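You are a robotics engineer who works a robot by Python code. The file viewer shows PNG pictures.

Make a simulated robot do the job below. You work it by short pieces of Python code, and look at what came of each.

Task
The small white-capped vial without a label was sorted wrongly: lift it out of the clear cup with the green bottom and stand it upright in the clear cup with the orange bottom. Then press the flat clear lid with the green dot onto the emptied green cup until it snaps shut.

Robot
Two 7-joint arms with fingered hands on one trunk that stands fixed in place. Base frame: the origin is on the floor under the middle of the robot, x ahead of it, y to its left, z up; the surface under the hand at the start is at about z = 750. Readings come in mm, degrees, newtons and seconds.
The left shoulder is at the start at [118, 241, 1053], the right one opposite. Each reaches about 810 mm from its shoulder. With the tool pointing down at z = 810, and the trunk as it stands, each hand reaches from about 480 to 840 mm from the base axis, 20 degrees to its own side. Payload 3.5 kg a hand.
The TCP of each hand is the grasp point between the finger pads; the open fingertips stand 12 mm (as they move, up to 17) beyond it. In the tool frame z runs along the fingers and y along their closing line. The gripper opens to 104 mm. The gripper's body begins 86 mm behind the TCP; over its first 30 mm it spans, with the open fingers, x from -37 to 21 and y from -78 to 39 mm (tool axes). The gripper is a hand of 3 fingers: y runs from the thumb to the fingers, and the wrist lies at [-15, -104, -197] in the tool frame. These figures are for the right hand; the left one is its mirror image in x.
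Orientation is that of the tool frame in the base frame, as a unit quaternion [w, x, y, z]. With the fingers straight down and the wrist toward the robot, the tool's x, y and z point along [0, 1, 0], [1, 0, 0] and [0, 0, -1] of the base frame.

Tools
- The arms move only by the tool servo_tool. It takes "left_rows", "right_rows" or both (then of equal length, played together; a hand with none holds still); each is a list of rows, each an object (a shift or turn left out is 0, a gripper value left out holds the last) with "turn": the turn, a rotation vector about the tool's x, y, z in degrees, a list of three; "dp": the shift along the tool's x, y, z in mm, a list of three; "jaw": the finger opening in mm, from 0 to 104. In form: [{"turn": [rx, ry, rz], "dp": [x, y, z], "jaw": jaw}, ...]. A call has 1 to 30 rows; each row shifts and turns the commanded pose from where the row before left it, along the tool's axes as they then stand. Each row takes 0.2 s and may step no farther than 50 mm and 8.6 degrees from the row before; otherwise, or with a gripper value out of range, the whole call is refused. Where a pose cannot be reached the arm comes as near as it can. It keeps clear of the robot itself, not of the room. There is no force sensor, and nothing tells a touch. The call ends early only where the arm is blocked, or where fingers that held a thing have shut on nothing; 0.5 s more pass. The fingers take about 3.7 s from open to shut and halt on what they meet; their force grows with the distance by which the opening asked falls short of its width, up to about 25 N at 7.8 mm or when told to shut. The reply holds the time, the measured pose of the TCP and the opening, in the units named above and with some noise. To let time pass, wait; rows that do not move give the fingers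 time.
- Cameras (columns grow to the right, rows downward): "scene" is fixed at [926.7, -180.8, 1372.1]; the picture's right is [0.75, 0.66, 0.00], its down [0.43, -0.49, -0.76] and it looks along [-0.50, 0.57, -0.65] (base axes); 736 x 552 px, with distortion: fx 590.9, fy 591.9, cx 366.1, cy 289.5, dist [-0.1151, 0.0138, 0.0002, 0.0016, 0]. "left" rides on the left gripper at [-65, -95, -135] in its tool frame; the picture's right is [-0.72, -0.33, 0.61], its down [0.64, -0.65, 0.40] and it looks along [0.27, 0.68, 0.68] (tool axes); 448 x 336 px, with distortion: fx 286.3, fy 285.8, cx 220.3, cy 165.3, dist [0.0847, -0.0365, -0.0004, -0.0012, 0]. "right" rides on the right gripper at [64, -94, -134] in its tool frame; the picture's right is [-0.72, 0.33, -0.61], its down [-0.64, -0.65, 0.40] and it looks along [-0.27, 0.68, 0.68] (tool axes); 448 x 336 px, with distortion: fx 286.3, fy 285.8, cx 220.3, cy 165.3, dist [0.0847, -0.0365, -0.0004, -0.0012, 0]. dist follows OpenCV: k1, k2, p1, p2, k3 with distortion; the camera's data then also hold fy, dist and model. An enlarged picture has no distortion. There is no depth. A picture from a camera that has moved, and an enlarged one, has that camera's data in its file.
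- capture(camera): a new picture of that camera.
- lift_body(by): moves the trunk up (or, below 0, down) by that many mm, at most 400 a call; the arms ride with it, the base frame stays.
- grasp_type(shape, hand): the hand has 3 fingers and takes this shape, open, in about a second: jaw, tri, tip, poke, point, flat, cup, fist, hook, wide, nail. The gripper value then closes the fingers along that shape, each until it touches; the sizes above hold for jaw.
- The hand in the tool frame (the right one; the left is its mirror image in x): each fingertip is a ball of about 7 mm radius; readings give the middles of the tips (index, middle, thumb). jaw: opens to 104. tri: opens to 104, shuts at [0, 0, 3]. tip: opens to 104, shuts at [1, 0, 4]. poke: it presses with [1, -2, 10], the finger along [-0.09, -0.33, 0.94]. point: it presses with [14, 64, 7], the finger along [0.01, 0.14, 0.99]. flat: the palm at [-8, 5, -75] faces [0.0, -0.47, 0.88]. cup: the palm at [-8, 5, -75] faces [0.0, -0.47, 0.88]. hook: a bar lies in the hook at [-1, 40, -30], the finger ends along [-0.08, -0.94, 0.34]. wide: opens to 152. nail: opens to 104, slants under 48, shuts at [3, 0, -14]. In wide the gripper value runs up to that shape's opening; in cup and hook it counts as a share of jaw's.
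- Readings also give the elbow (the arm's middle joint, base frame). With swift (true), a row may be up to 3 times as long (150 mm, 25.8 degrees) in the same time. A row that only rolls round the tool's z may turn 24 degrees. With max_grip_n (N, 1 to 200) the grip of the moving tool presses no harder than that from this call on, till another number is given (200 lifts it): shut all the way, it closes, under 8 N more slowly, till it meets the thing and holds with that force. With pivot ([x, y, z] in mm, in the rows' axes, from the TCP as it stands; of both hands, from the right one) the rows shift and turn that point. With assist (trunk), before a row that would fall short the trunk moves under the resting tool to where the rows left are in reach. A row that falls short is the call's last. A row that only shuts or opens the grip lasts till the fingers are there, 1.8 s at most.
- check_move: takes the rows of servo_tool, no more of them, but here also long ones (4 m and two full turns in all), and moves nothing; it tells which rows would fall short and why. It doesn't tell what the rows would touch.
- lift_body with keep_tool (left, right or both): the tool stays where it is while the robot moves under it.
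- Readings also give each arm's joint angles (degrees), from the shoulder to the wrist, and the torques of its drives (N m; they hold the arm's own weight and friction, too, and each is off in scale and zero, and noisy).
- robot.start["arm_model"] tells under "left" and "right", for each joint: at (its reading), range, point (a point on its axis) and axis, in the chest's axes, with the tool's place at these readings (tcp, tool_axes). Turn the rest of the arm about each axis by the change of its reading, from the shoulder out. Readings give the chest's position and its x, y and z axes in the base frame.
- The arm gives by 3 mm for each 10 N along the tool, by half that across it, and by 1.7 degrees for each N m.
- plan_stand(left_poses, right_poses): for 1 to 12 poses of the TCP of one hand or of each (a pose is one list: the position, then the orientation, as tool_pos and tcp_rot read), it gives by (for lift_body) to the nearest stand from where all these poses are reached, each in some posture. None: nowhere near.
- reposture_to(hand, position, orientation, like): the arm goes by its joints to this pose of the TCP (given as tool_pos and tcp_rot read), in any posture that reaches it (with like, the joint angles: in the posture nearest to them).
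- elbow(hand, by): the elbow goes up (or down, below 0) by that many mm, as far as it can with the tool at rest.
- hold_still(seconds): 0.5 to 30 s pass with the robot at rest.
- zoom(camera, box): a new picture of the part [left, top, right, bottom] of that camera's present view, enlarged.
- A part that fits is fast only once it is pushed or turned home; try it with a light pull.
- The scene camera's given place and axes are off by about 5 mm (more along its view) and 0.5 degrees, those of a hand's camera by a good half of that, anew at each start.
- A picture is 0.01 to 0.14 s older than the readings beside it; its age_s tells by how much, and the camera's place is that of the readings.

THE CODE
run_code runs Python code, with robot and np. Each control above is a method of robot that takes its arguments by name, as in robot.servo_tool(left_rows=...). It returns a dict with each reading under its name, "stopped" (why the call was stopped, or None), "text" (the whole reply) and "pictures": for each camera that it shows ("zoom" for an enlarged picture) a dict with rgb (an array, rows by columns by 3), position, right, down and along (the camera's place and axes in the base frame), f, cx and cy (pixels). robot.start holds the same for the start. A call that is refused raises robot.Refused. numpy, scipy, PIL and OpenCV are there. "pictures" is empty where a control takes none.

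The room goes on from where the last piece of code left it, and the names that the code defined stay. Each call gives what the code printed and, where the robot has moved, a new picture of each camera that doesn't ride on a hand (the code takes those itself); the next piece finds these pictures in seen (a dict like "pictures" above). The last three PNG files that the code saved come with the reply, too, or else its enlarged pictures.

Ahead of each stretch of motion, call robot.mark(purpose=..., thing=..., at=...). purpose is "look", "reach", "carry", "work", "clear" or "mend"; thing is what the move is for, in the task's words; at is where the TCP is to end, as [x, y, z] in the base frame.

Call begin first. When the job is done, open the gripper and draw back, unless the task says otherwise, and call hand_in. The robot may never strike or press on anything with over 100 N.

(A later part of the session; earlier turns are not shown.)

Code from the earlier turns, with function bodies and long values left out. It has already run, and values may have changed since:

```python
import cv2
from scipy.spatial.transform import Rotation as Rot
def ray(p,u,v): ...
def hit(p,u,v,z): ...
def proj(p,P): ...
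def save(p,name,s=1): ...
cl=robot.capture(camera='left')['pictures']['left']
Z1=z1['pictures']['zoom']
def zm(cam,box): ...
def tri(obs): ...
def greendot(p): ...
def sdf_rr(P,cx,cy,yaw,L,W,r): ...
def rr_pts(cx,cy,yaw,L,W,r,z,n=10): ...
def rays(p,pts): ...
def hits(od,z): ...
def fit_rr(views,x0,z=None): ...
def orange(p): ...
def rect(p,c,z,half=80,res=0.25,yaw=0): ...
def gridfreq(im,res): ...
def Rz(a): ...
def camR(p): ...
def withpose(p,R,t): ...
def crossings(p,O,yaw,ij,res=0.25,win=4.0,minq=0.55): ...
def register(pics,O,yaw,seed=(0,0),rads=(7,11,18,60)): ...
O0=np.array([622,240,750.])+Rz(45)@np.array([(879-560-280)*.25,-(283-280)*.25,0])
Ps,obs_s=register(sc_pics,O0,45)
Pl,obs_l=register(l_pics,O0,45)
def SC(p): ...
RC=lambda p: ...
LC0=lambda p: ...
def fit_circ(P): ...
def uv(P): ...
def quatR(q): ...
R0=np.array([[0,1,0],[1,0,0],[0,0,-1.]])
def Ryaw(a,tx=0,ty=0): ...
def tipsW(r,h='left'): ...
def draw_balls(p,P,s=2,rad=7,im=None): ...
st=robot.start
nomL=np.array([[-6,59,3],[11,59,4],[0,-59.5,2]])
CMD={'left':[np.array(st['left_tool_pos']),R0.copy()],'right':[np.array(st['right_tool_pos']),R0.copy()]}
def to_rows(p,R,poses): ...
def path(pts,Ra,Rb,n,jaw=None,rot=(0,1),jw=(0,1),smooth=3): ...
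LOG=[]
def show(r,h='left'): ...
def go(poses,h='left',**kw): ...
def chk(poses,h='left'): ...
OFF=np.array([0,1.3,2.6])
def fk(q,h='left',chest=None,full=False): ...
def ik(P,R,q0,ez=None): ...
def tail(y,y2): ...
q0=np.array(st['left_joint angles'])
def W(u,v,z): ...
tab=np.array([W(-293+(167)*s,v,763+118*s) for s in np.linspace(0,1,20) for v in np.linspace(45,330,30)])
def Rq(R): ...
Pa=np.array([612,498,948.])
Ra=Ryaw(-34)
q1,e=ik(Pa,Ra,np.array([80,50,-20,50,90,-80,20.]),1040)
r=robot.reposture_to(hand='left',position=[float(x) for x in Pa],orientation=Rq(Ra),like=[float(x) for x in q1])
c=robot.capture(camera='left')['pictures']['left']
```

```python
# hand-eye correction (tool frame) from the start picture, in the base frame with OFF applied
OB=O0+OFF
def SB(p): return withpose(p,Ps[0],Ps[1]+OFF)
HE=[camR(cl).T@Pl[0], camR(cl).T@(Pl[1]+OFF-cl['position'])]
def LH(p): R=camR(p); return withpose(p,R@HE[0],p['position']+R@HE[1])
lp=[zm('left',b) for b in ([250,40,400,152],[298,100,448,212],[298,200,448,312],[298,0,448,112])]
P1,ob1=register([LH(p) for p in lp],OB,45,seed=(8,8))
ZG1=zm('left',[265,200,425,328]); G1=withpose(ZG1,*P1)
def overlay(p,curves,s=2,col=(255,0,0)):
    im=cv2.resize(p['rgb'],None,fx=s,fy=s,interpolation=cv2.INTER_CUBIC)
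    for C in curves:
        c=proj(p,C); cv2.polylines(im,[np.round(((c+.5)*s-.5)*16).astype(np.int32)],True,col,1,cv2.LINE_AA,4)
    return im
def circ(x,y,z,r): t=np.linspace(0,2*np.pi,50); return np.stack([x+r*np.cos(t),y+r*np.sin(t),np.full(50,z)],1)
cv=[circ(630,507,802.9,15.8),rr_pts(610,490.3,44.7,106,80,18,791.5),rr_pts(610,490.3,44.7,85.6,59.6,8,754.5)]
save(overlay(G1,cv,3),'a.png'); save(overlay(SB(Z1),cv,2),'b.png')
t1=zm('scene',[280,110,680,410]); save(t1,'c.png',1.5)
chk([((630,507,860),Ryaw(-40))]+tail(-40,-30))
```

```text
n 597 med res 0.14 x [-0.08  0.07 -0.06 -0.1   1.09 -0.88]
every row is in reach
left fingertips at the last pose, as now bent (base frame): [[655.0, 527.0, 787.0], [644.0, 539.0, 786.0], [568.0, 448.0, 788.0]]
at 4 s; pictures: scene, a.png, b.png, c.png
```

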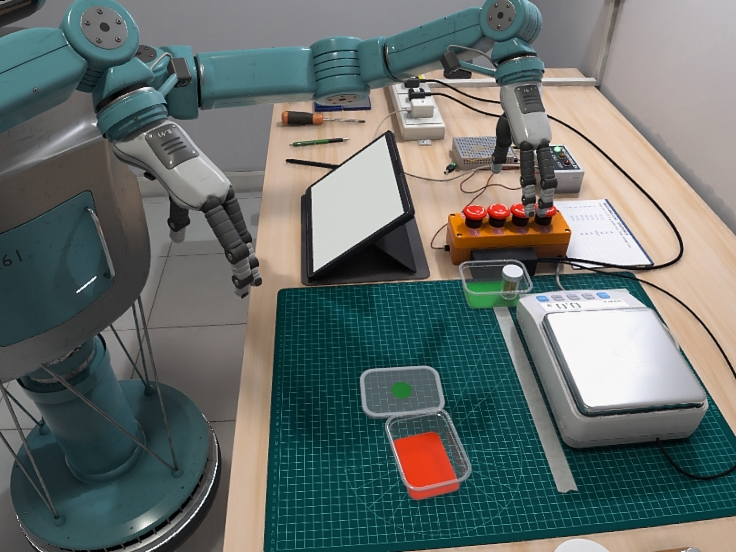

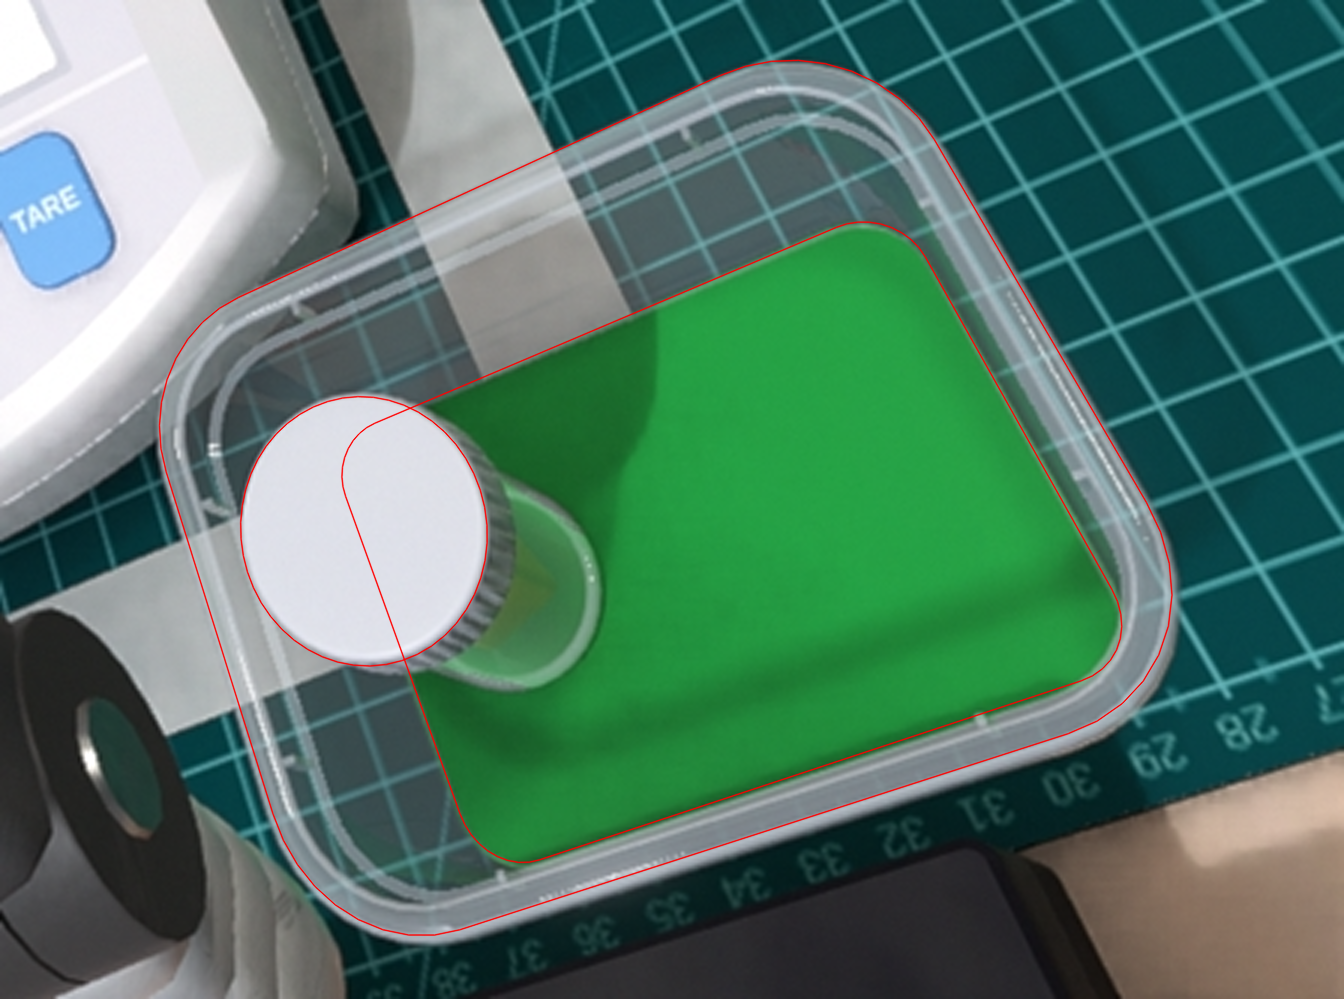

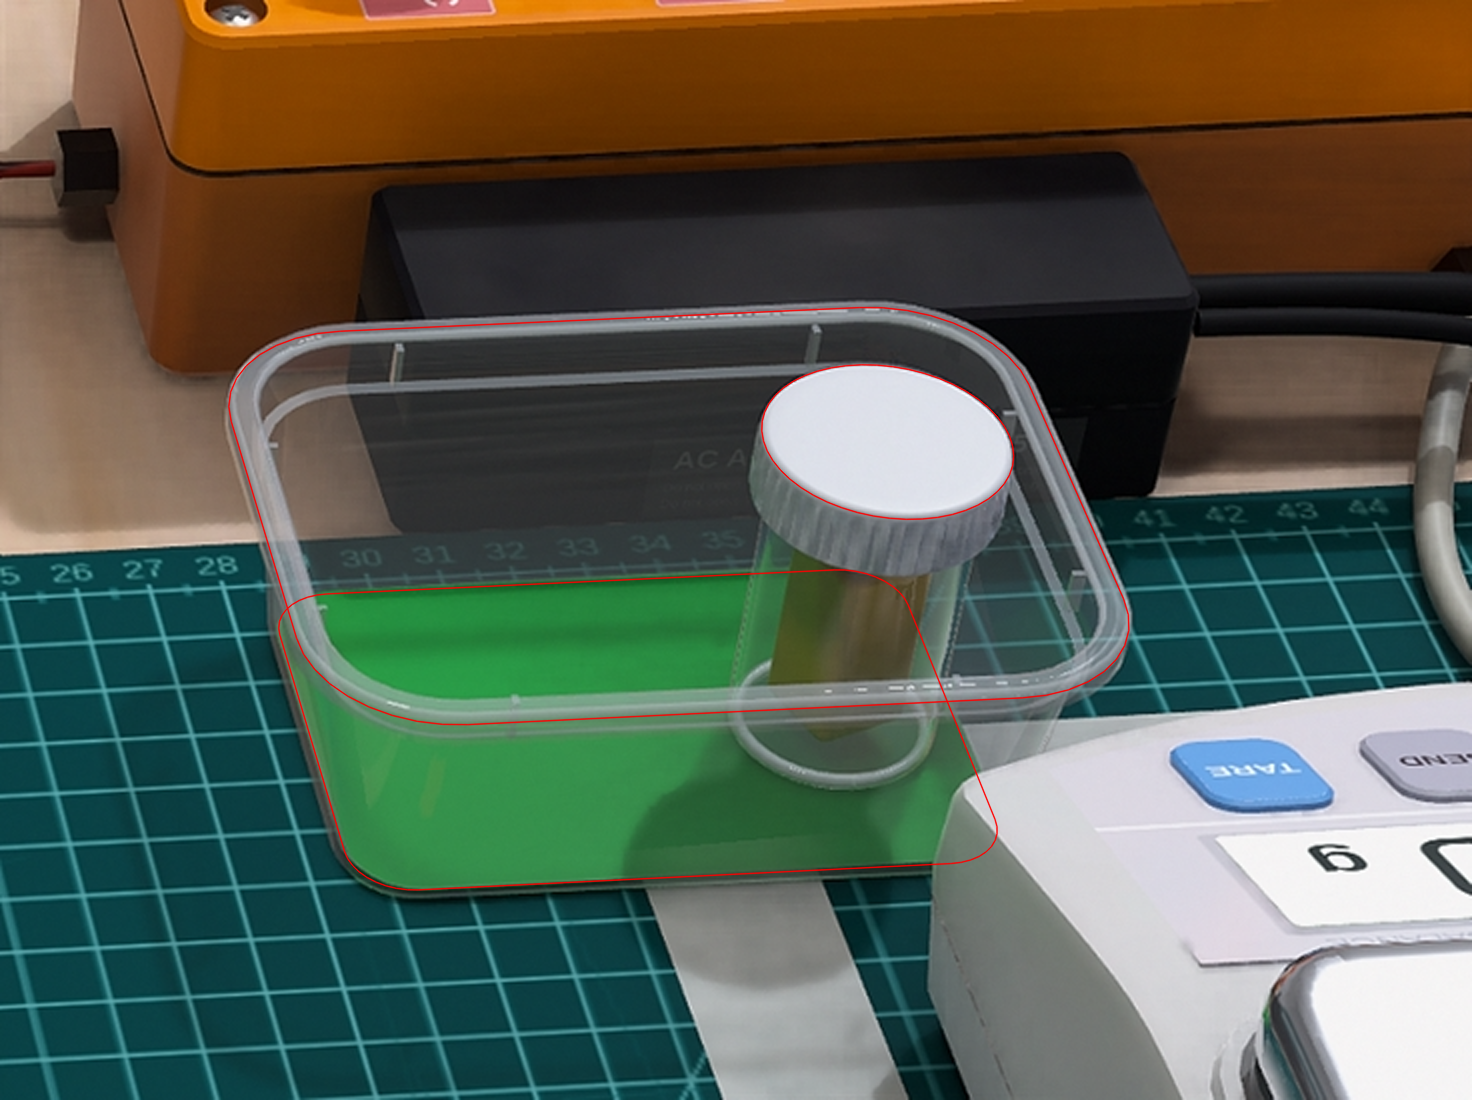

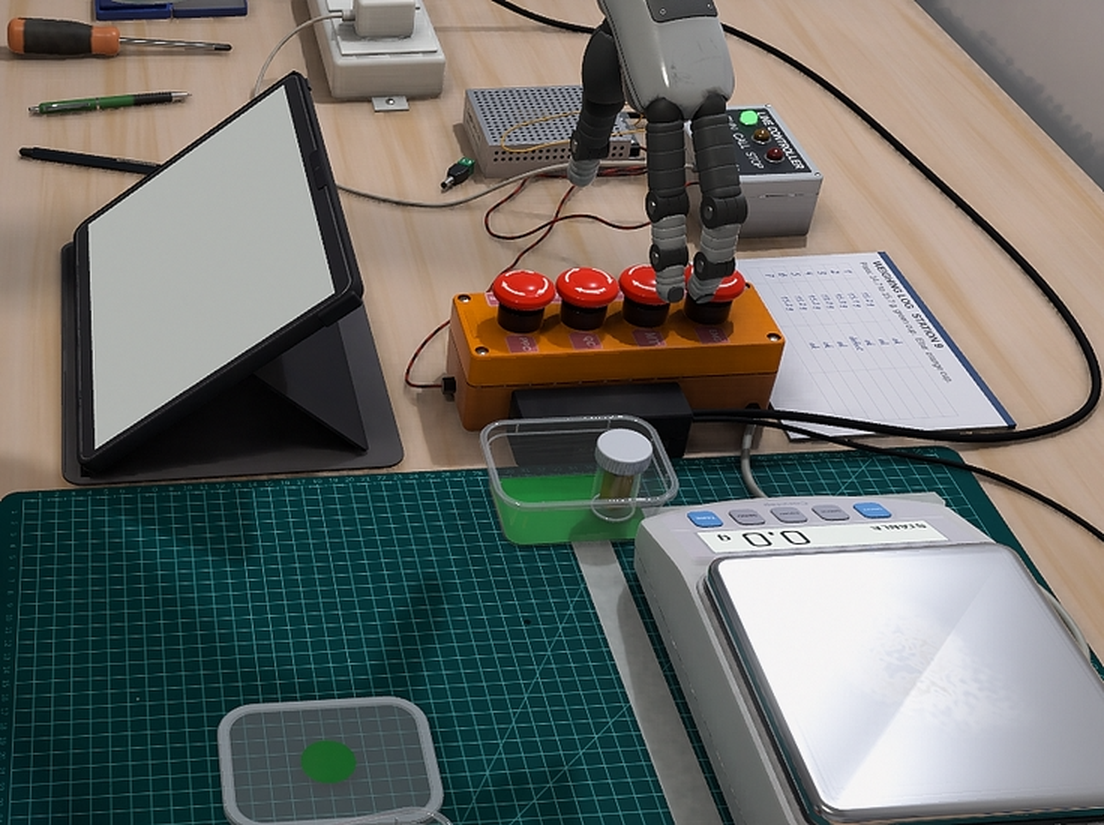

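```python
Rv=Ryaw(-42); V=np.array([630,506.5,0])
Pv=V-Rv@[1.5,0,0]
r=go(path([CMD['left'][0],Pv+[0,0,875],Pv+[0,0,826]],CMD['left'][1],Rv,11,jaw=(104,44),rot=(0,0.8),jw=(0,0.9)))
a=zm('left',[170,130,370,280]); save(a,'a.png',2)
b=zm('scene',[450,215,570,315]); save(draw_balls(SB(b),tipsW(r),1.5),'b.png')
```

```text
t 6.3 stopped None pos [628.3, 505.7, 826.0] err [-0.7  0.3  0. ] roterr [ 0.05 -0.1  -0.05] w 40.9
  tips [[-6.1, 25.2, 3.0], [11.4, 26.2, 3.2], [-0.4, -25.6, 2.9]] elbow [311.0, 467.0, 998.1] chest [99.0, 0.2, 1058.9]
  q [83.2, 52.6, -40.8, 40.9, 90.2, -80.9, -62.3] tau [12.91, 4.28, 3.09, 2.72, 0.47, 0.29, 0.07]
at 6 s; pictures: scene, a.png, b.png
```

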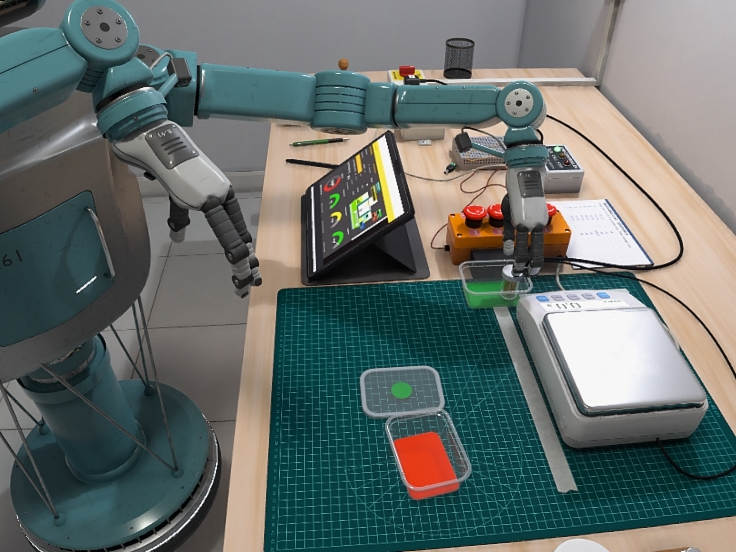

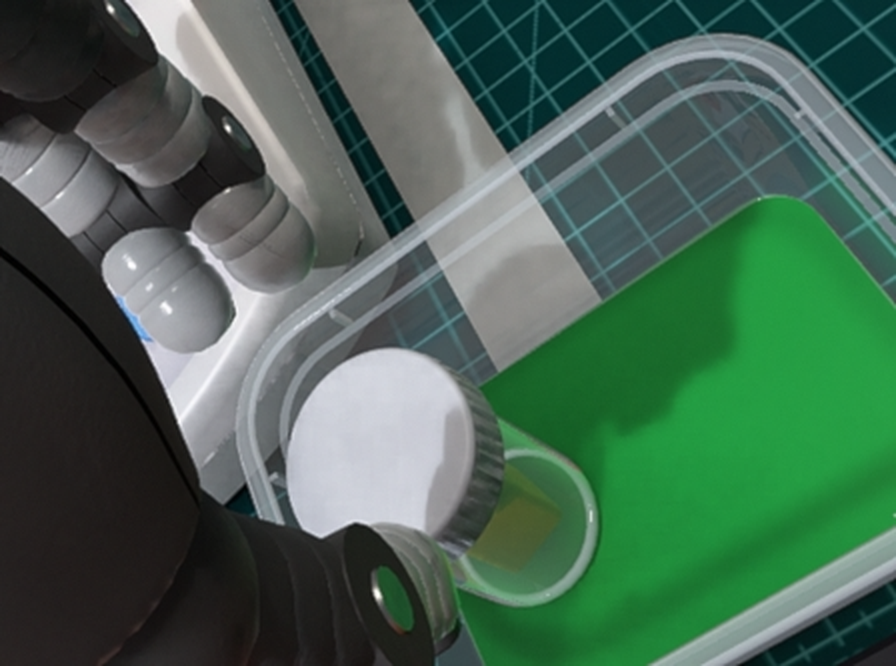

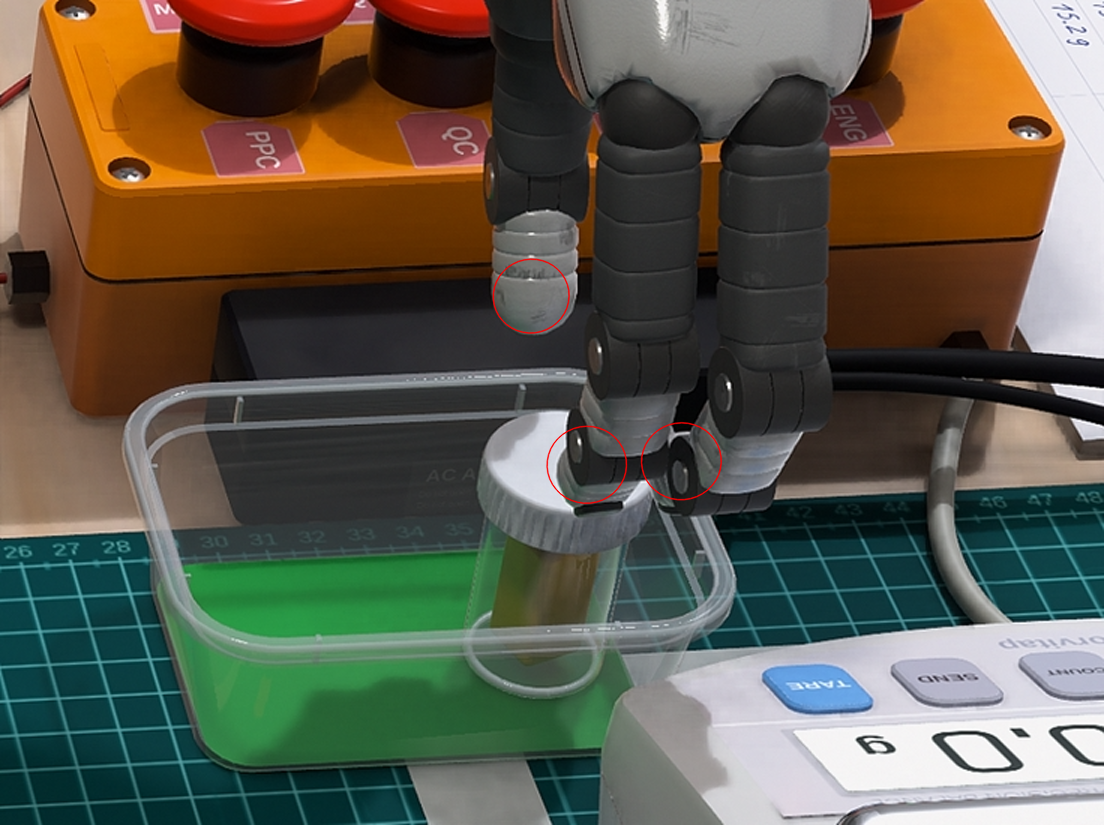

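```python
lp=[zm('left',b) for b in ([240,60,400,180],[288,0,448,120],[288,90,448,210])]
P2,ob2=register([LH(p) for p in lp],OB,45,seed=(10,10))
A=withpose(a,*P2); B=SB(b)
def toT(X,r): return np.round((np.array(X)-r['left_tool_pos'])@quatR(r['left_tcp_rot']),1)
X,e=tri([(B,578/1.5,447/1.5),(A,235/2,133/2)]); print('index DIP cap',toT(X,r),e[0])
X,e=tri([(B,722/1.5,474/1.5),(A,88/2,212/2)]); print('middle DIP centre',toT(X,r),uv(X),e[0])
X,e=tri([(B,489/1.5,180/1.5),(A,392/2,598/2)]); print('thumb IP cap',toT(X,r),e[0])
print('cap in tool',toT([630,507,803],r))
X,e=tri([(SB(Z1),626,386),(G1,58/3,210/3)]); print('tare',uv(X),X[2],e[0])
X,e=tri([(SB(Z1),484,393),(G1,275/3,150/3)]); print('scale top corner',uv(X),X[2],e[0])
im=overlay(A,cv[:2],3); save(draw_balls(A,tipsW(r),3,im=im),'a.png')
```

```text
n 269 med res 0.205 x [-0.04  0.01 -0.04 -0.28  0.82 -0.13]
index DIP cap [-13.3  35.5  -9.7] [-0.2 -0.2 -0.1]
middle DIP centre [12.2 44.  -8.7] [ 38.6 -45.1] [0.9 1.  0.8]
thumb IP cap [ -8.1 -37.  -16.4] [-0.2 -0.2 -0.1]
cap in tool [ 2.1  0.4 23. ]
tare [ 55.9 -61.5] 795.9977982648691 [-0.7 -0.6 -0.4]
scale top corner [ 22.9 -56.7] 792.043460316776 [-0.4 -0.3 -0.2]
at 6 s; pictures: a.png
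```

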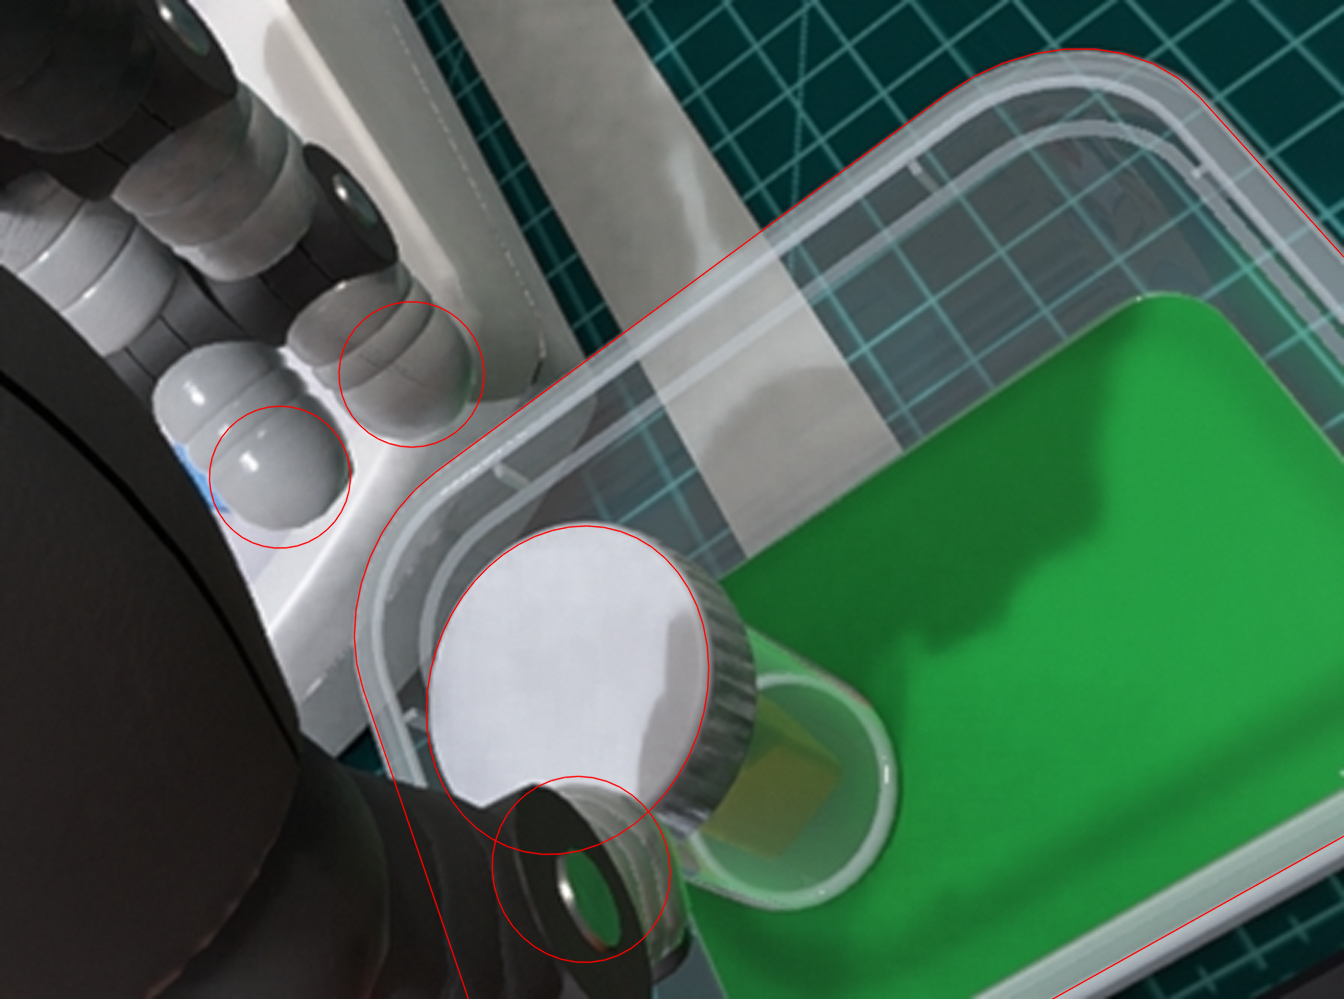

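```python
Pg=Pv+[0,0,800.8]
r=go(path([CMD['left'][0],Pg],Rv,Rv,4)+[(Pg,Rv,0)],max_grip_n=8)
a=zm('left',[170,130,370,280]); save(overlay(LH(a),cv[:1],2),'a.png')
b=zm('scene',[450,215,570,315]); save(overlay(SB(b),cv[:1],1.5),'b.png')
```

```text
t 8.9 stopped None pos [628.1, 505.1, 801.4] err [-0.9 -0.3  0.6] roterr [ 0.05 -0.1  -0.05] w 27.0
  tips [[-6.7, 19.2, 3.5], [10.6, 19.7, 4.3], [0.2, -20.6, 2.6]] elbow [307.1, 468.1, 983.8] chest [99.0, 0.2, 1058.9]
  q [80.3, 51.9, -40.1, 40.0, 90.7, -78.6, -64.1] tau [12.97, 5.04, 3.48, 2.85, 0.54, 0.27, 0.02]
at 9 s; pictures: scene, a.png, b.png
```

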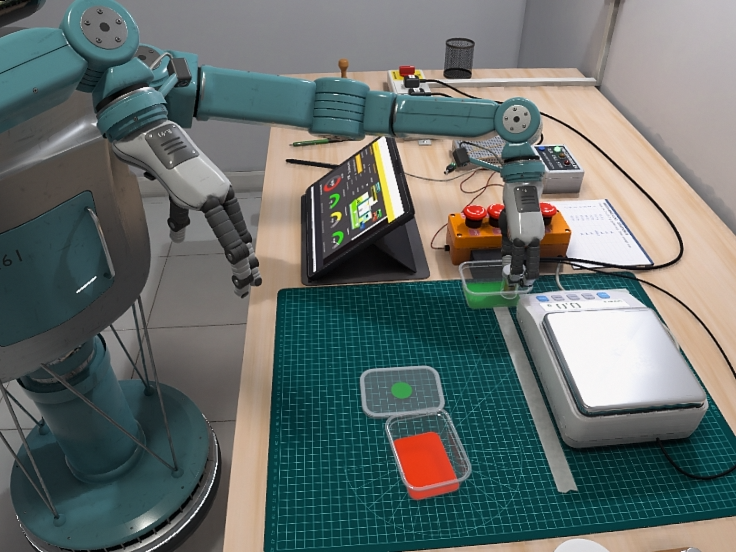

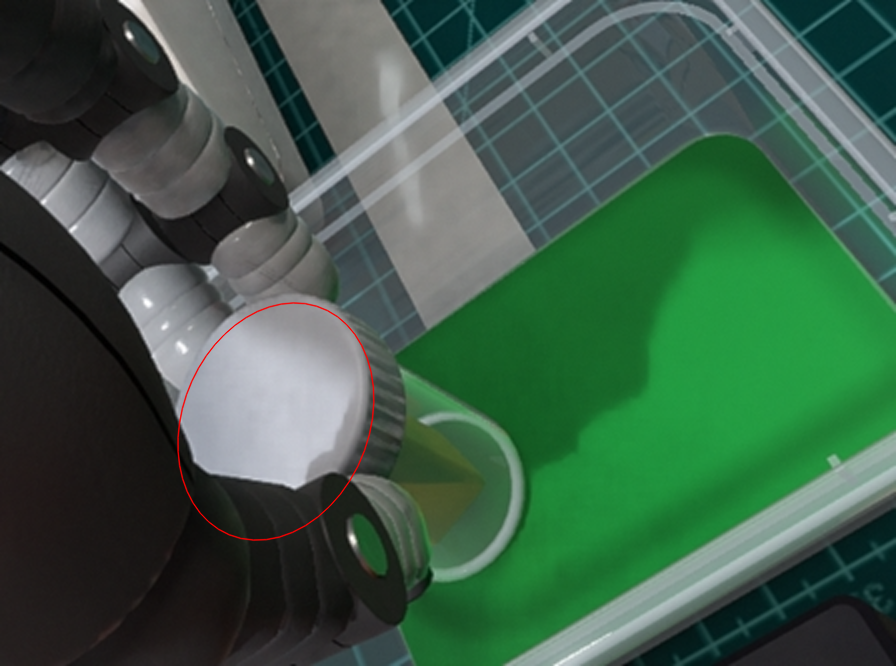

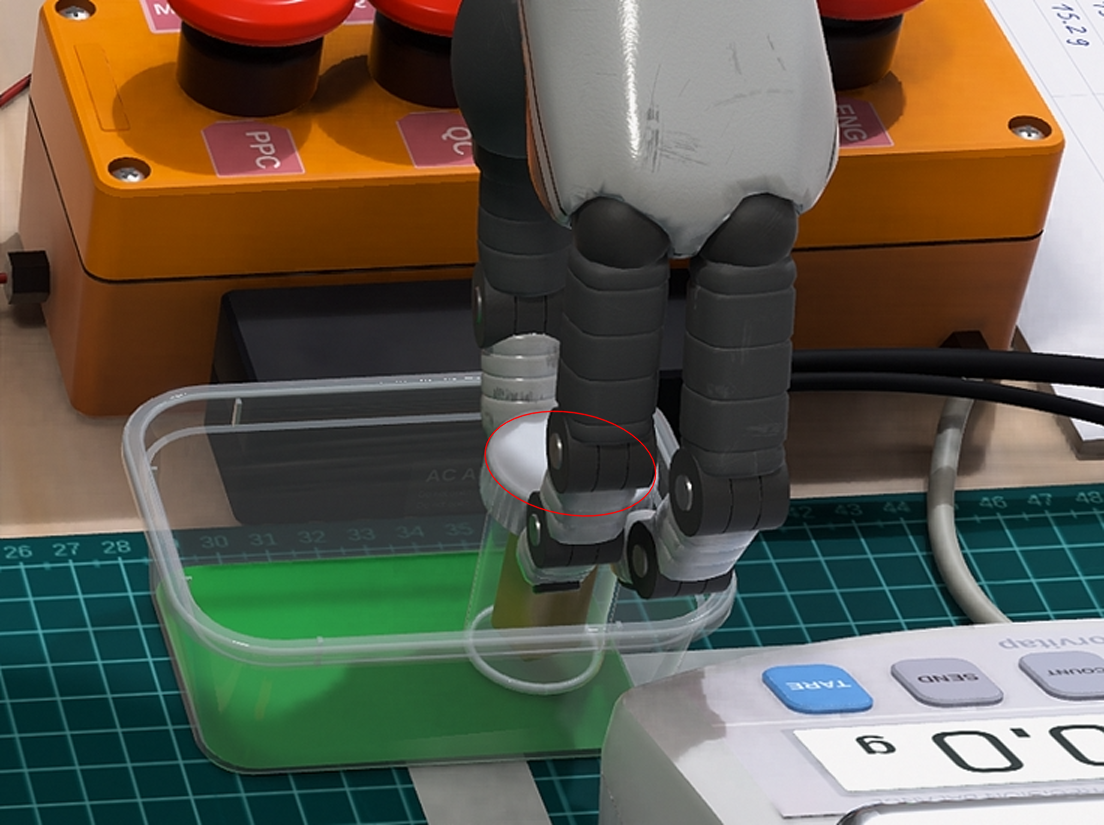

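```python
Ro=Ryaw(-35); Po=np.array([714.8,169.6,0])-Ro@[1.5,0,0]
robot.mark(purpose='carry',thing='small white-capped vial',at=[float(Po[0]),float(Po[1]),801])
p0=CMD['left'][0]
poses=path([p0,p0+[0,0,45],p0+[0,0,85],(640,440,888),(700,230,888),Po+[0,0,885],Po+[0,0,845],Po+[0,0,812]],Rv,Ro,22,rot=(0.2,0.8))
print(np.round([q[0] for q in poses]))
r=go(poses)
a=zm('left',[170,130,370,280]); save(a,'a.png',2)
b=zm('scene',[365,385,515,505]); save(b,'b.png',1.5)
```

```text
[[629. 505. 803.]
 [629. 505. 810.]
 [629. 505. 822.]
 [629. 505. 839.]
 [629. 505. 861.]
 [631. 495. 883.]
 [636. 465. 887.]
 [643. 434. 888.]
 [651. 403. 888.]
 [659. 373. 888.]
 [668. 342. 888.]
 [677. 312. 888.]
 [685. 281. 888.]
 [694. 251. 888.]
 [702. 220. 887.]
 [709. 190. 886.]
 [714. 169. 872.]
 [714. 168. 850.]
 [714. 168. 834.]
 [714. 168. 822.]
 [714. 168. 814.]
 [714. 168. 812.]]
t 13.7 stopped None pos [714.9, 168.8, 811.1] err [ 1.   0.4 -0.9] roterr [-0.3  -0.16  0.23] w 26.0
  tips [[-6.7, 19.2, 3.5], [10.8, 18.9, 3.7], [-0.9, -20.6, 3.5]] elbow [382.2, 355.6, 963.4] chest [98.6, 0.2, 1059.5]
  q [84.3, 26.7, -56.2, 64.6, 65.9, -64.7, -6.3] tau [16.23, 0.65, 4.62, 2.42, 0.1, 0.72, 0.0]
at 14 s; pictures: scene, a.png, b.png
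```

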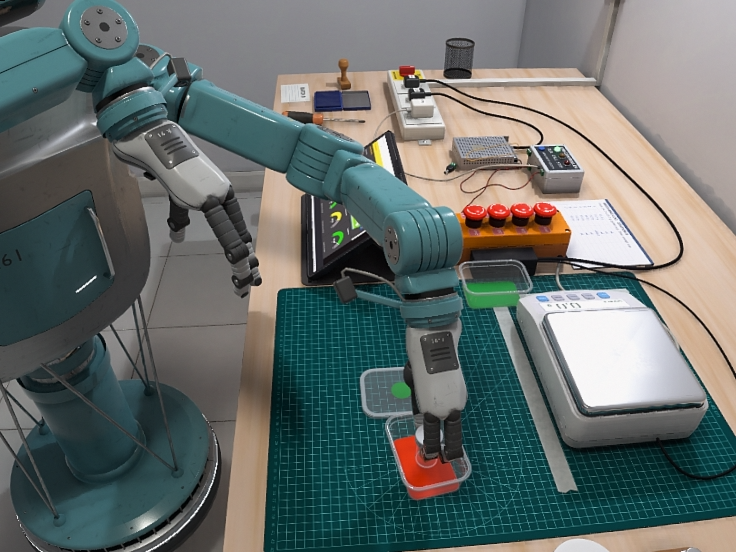

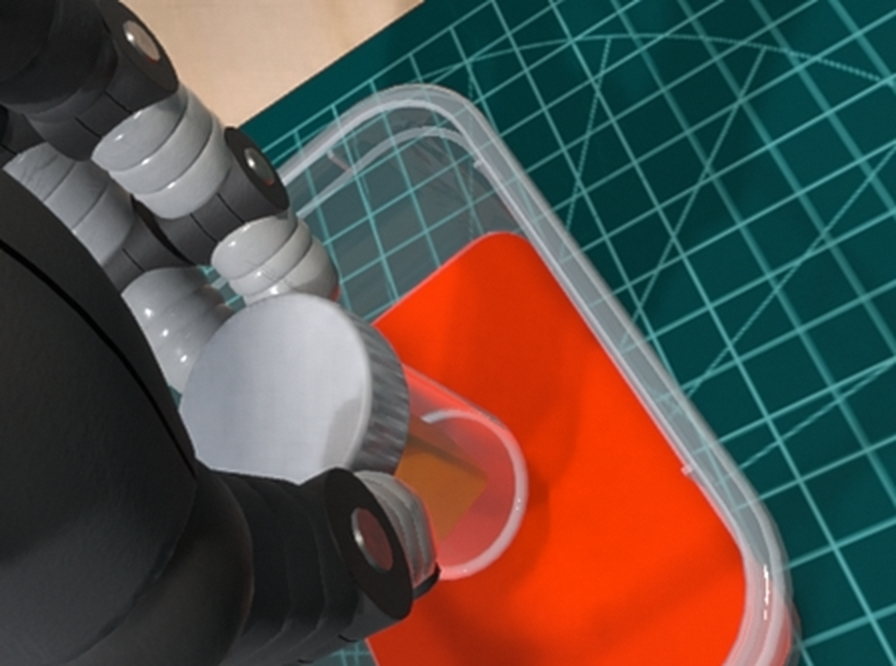

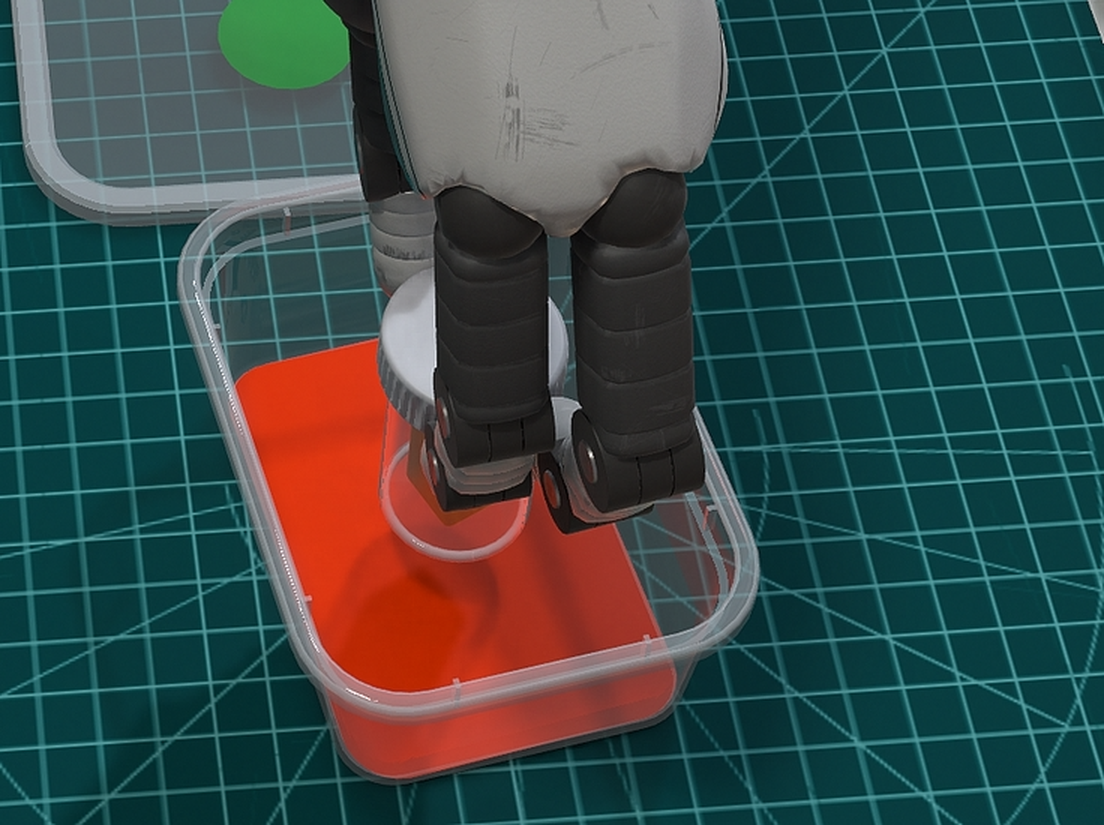

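```python
Pd=Po+[0,0,801.0]
r=go(path([CMD['left'][0],Pd],Ro,Ro,4))
robot.mark(purpose='clear',thing='small white-capped vial',at=[float(Po[0]),float(Po[1]),830])
r=go([(Pd,Ro,48)])
a=zm('left',[170,130,370,280]); save(a,'a.png',2)
b=zm('scene',[365,385,515,505]); save(b,'b.png',1.5)
LID=np.array([622.4,240.0,0]); Rl=Ryaw(44.9)
pth=path([Po+[0,0,828],(690,190,834),LID+[0,0,825],LID+[0,0,805]],Ro,Rl,12)
RT=np.array(r['right_tool_pos'])
rs=[(RT+R0@np.array(t),rad) for t,rad in [((6,59,3),8),((12,66,-40),11),((12,40,-85),13),((0,10,-100),24),((0,-30,-125),28),((0,-70,-160),30),((-15,-104,-197),35),((0,-60,2),8),((5,-60,-70),18),((64,-94,-134),20)]]
q=np.array(r['left_joint angles'])
for p,R,_ in pth:
    q,e=ik(p,R,q,975); pts=fk(q,full=True)[2]
    ls_=[(pts[5],48),(pts[6],36),(p+R@[-65,-95,-135],20),((pts[5]*2+pts[4])/3,40)]
    print(np.round(p),[round(min(np.linalg.norm(a_-b_)-ra-rb for b_,rb in rs)) for a_,ra in ls_])
```

```text
t 14.9 stopped None pos [713.3, 167.9, 802.4] err [-0.6 -0.5  1.4] roterr [-0.3  -0.16  0.23] w 26.0
  tips [[-6.7, 19.2, 3.5], [10.8, 18.9, 3.7], [-0.9, -20.6, 3.5]] elbow [383.0, 355.8, 959.4] chest [98.7, 0.2, 1059.5]
  q [83.3, 26.5, -56.3, 64.4, 65.5, -63.6, -6.6] tau [15.73, 0.68, 4.42, 2.61, 0.06, 0.65, 0.08]
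t 16.2 stopped None pos [713.3, 167.9, 802.5] err [-0.6 -0.5  1.5] roterr [-0.3  -0.16  0.23] w 45.5
  tips [[-5.2, 31.1, 3.8], [11.6, 31.2, 4.5], [0.9, -32.0, 2.4]] elbow [383.0, 355.8, 959.4] chest [98.7, 0.2, 1059.5]
  q [83.3, 26.5, -56.3, 64.4, 65.5, -63.6, -6.6] tau [15.86, 0.97, 4.47, 2.55, 0.09, 0.64, -0.01]
[712. 170. 828.] [107, 131, 75, 135]
[708. 174. 830.] [99, 125, 68, 133]
[700. 181. 831.] [91, 118, 60, 132]
[688. 191. 832.] [83, 111, 54, 133]
[676. 200. 832.] [77, 105, 49, 133]
[663. 210. 830.] [71, 100, 45, 132]
[651. 219. 829.] [66, 96, 44, 131]
[639. 228. 826.] [63, 94, 45, 131]
[627. 237. 822.] [61, 93, 49, 130]
[622. 240. 814.] [56, 92, 56, 124]
[622. 240. 807.] [47, 88, 63, 115]
[622. 240. 805.] [40, 85, 68, 108]
at 16 s; pictures: scene, a.png, b.png
```

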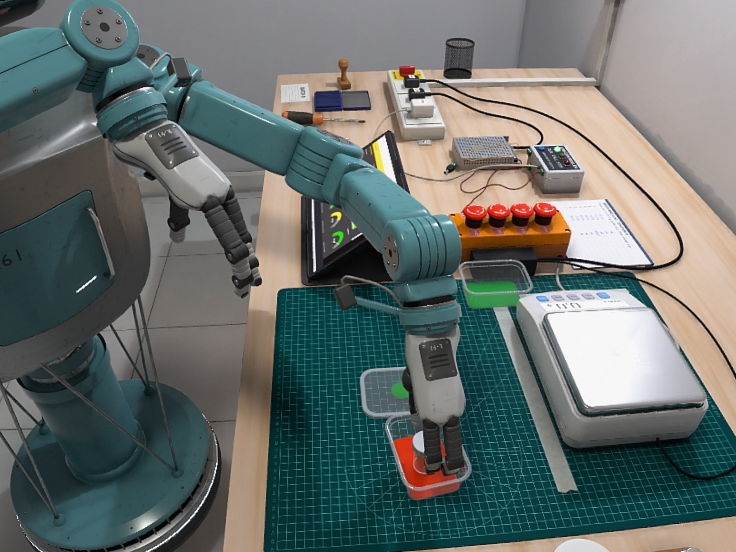

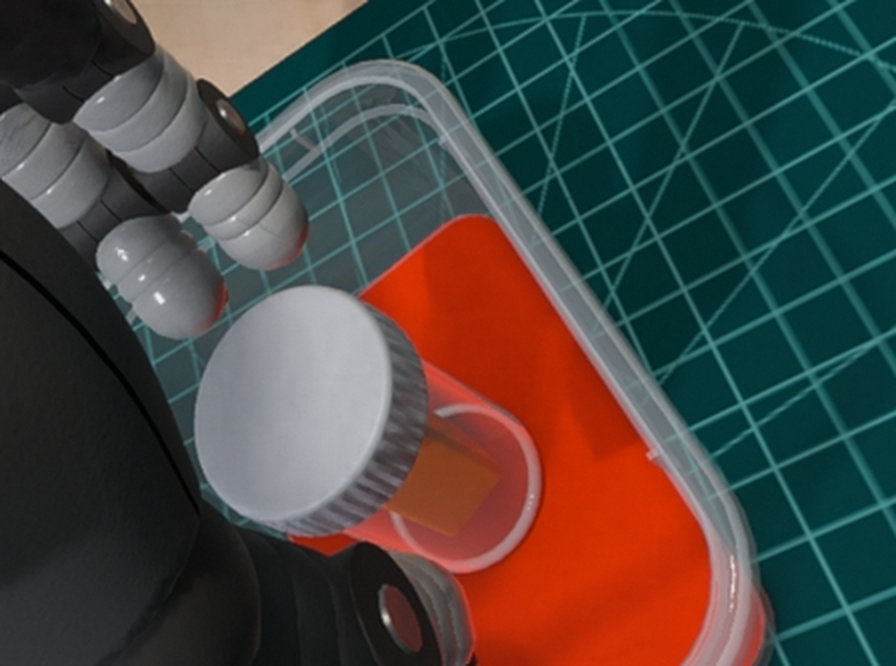

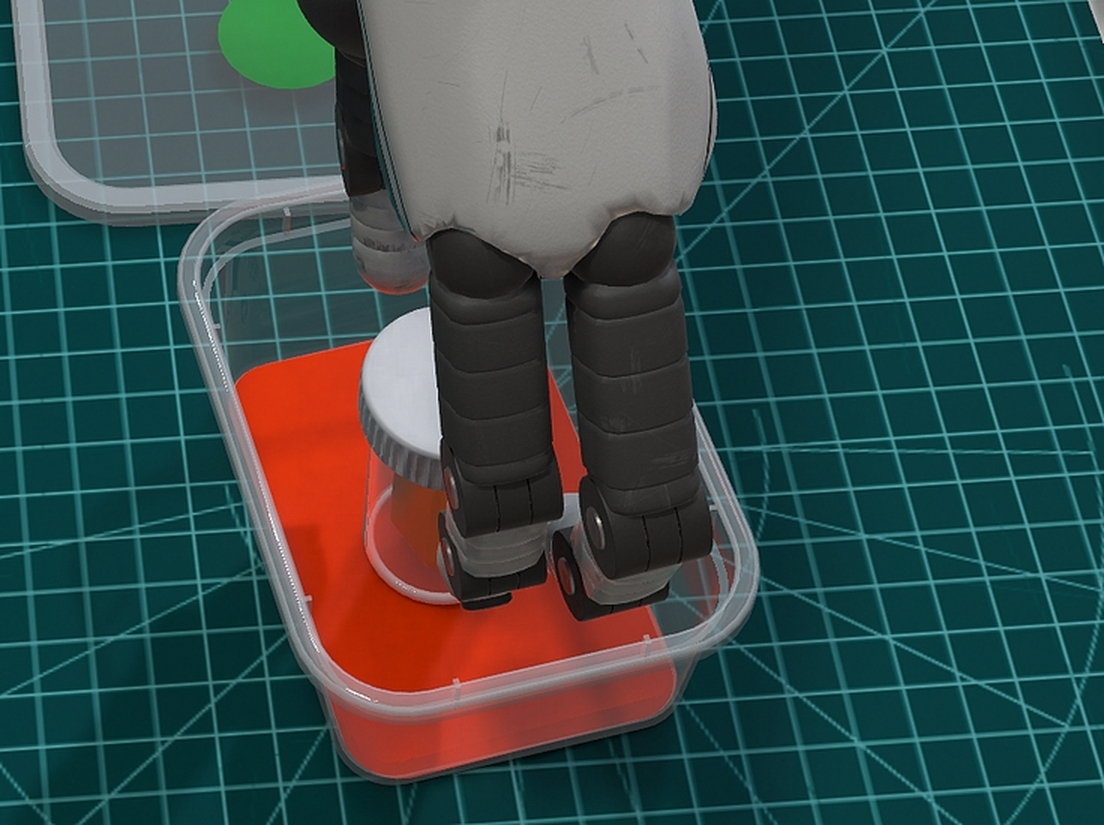

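```python
p0=CMD['left'][0]
poses=path([p0,p0+[0,0,22],p0+[0,0,36],(690,190,838),LID+[0,0,830],LID+[0,0,800]],Ro,Rl,15,jaw=(48,104),rot=(0.3,1),jw=(0.2,0.95))
print(np.round([q[0] for q in poses]))
chk(poses)
robot.mark(purpose='reach',thing='flat clear lid with the green dot',at=[622.4,240,763])
r=go(poses)
r=robot.grasp_type(shape='wide',hand='left'); show(r)
a=robot.capture(camera='left')['pictures']['left']; save(a,'a.png',2)
b=zm('scene',[300,280,540,510]); save(b,'b.png',1.5)
```

```text
[[714. 168. 803.]
 [714. 168. 808.]
 [714. 168. 817.]
 [714. 168. 830.]
 [705. 177. 837.]
 [692. 187. 837.]
 [679. 197. 836.]
 [667. 207. 835.]
 [654. 217. 834.]
 [641. 226. 831.]
 [628. 236. 826.]
 [622. 240. 816.]
 [622. 240. 807.]
 [622. 240. 802.]
 [622. 240. 800.]]
every row is in reach
left fingertips at the last pose, as now bent (base frame): [[649.0, 258.0, 796.0], [637.0, 270.0, 796.0], [600.0, 217.0, 797.0]]
Traceback (most recent call last):
  File "code24", line 7, in <module>
    r=go(poses)
  File "code12", line 38, in go
    rows=to_rows(*CMD[h],poses); r=robot.servo_tool(**{h+'_rows':rows},**kw)
                                   ~~~~~~~~~~~~~~~~^^^^^^^^^^^^^^^^^^^^^^^^^
Refused: row 9 steps farther than a row can; nothing moved
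at 16 s; pictures: scene
```

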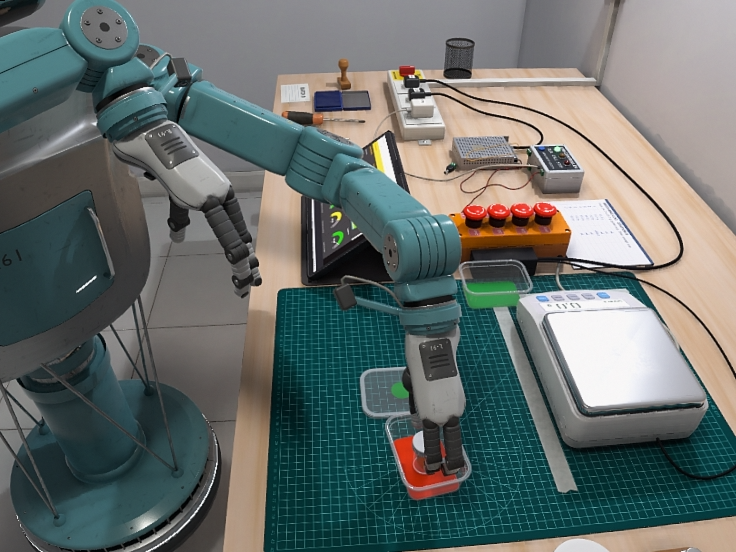

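```python
poses=path([p0,p0+[0,0,22],p0+[0,0,36],(690,190,838),LID+[0,0,830],LID+[0,0,800]],Ro,Rl,17,jaw=(48,104),rot=(0.25,0.97),jw=(0.2,0.95))
print(max(np.linalg.norm(x['turn']) for x in to_rows(*CMD['left'],poses)))
robot.mark(purpose='reach',thing='flat clear lid with the green dot',at=[622.4,240,763])
r=go(poses)
r=robot.grasp_type(shape='wide',hand='left'); show(r)
a=robot.capture(camera='left')['pictures']['left']; save(a,'a.png',2)
b=zm('scene',[300,280,540,510]); save(b,'b.png',1.5)
```

```text
8.146620271731909
t 20.1 stopped None pos [623.0, 239.6, 799.6] err [ 0.6 -0.4 -0.4] roterr [0.26 0.02 0.08] w 95.9
  tips [[-6.9, 57.9, 2.7], [10.6, 58.9, 4.1], [-0.6, -59.1, 1.9]] elbow [357.6, 381.4, 935.0] chest [99.0, 0.2, 1058.8]
  q [76.5, 32.6, -59.2, 96.8, 28.1, -107.7, 87.8] tau [13.56, 1.96, 4.99, 2.26, -0.62, 0.14, -0.02]
t 21.2 stopped None pos [623.0, 239.7, 799.6] err [ 0.6 -0.3 -0.4] roterr [0.26 0.02 0.08] w 149.3
  tips [[-6.4, 82.0, -12.8], [10.6, 81.0, -12.7], [-0.8, -83.4, -13.5]] elbow [357.6, 381.4, 935.0] chest [99.0, 0.2, 1058.8]
  q [76.5, 32.6, -59.2, 96.9, 28.1, -107.7, 87.7] tau [13.98, 1.57, 4.62, 2.1, -0.69, 0.18, 0.07]
at 21 s; pictures: scene, a.png, b.png
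```

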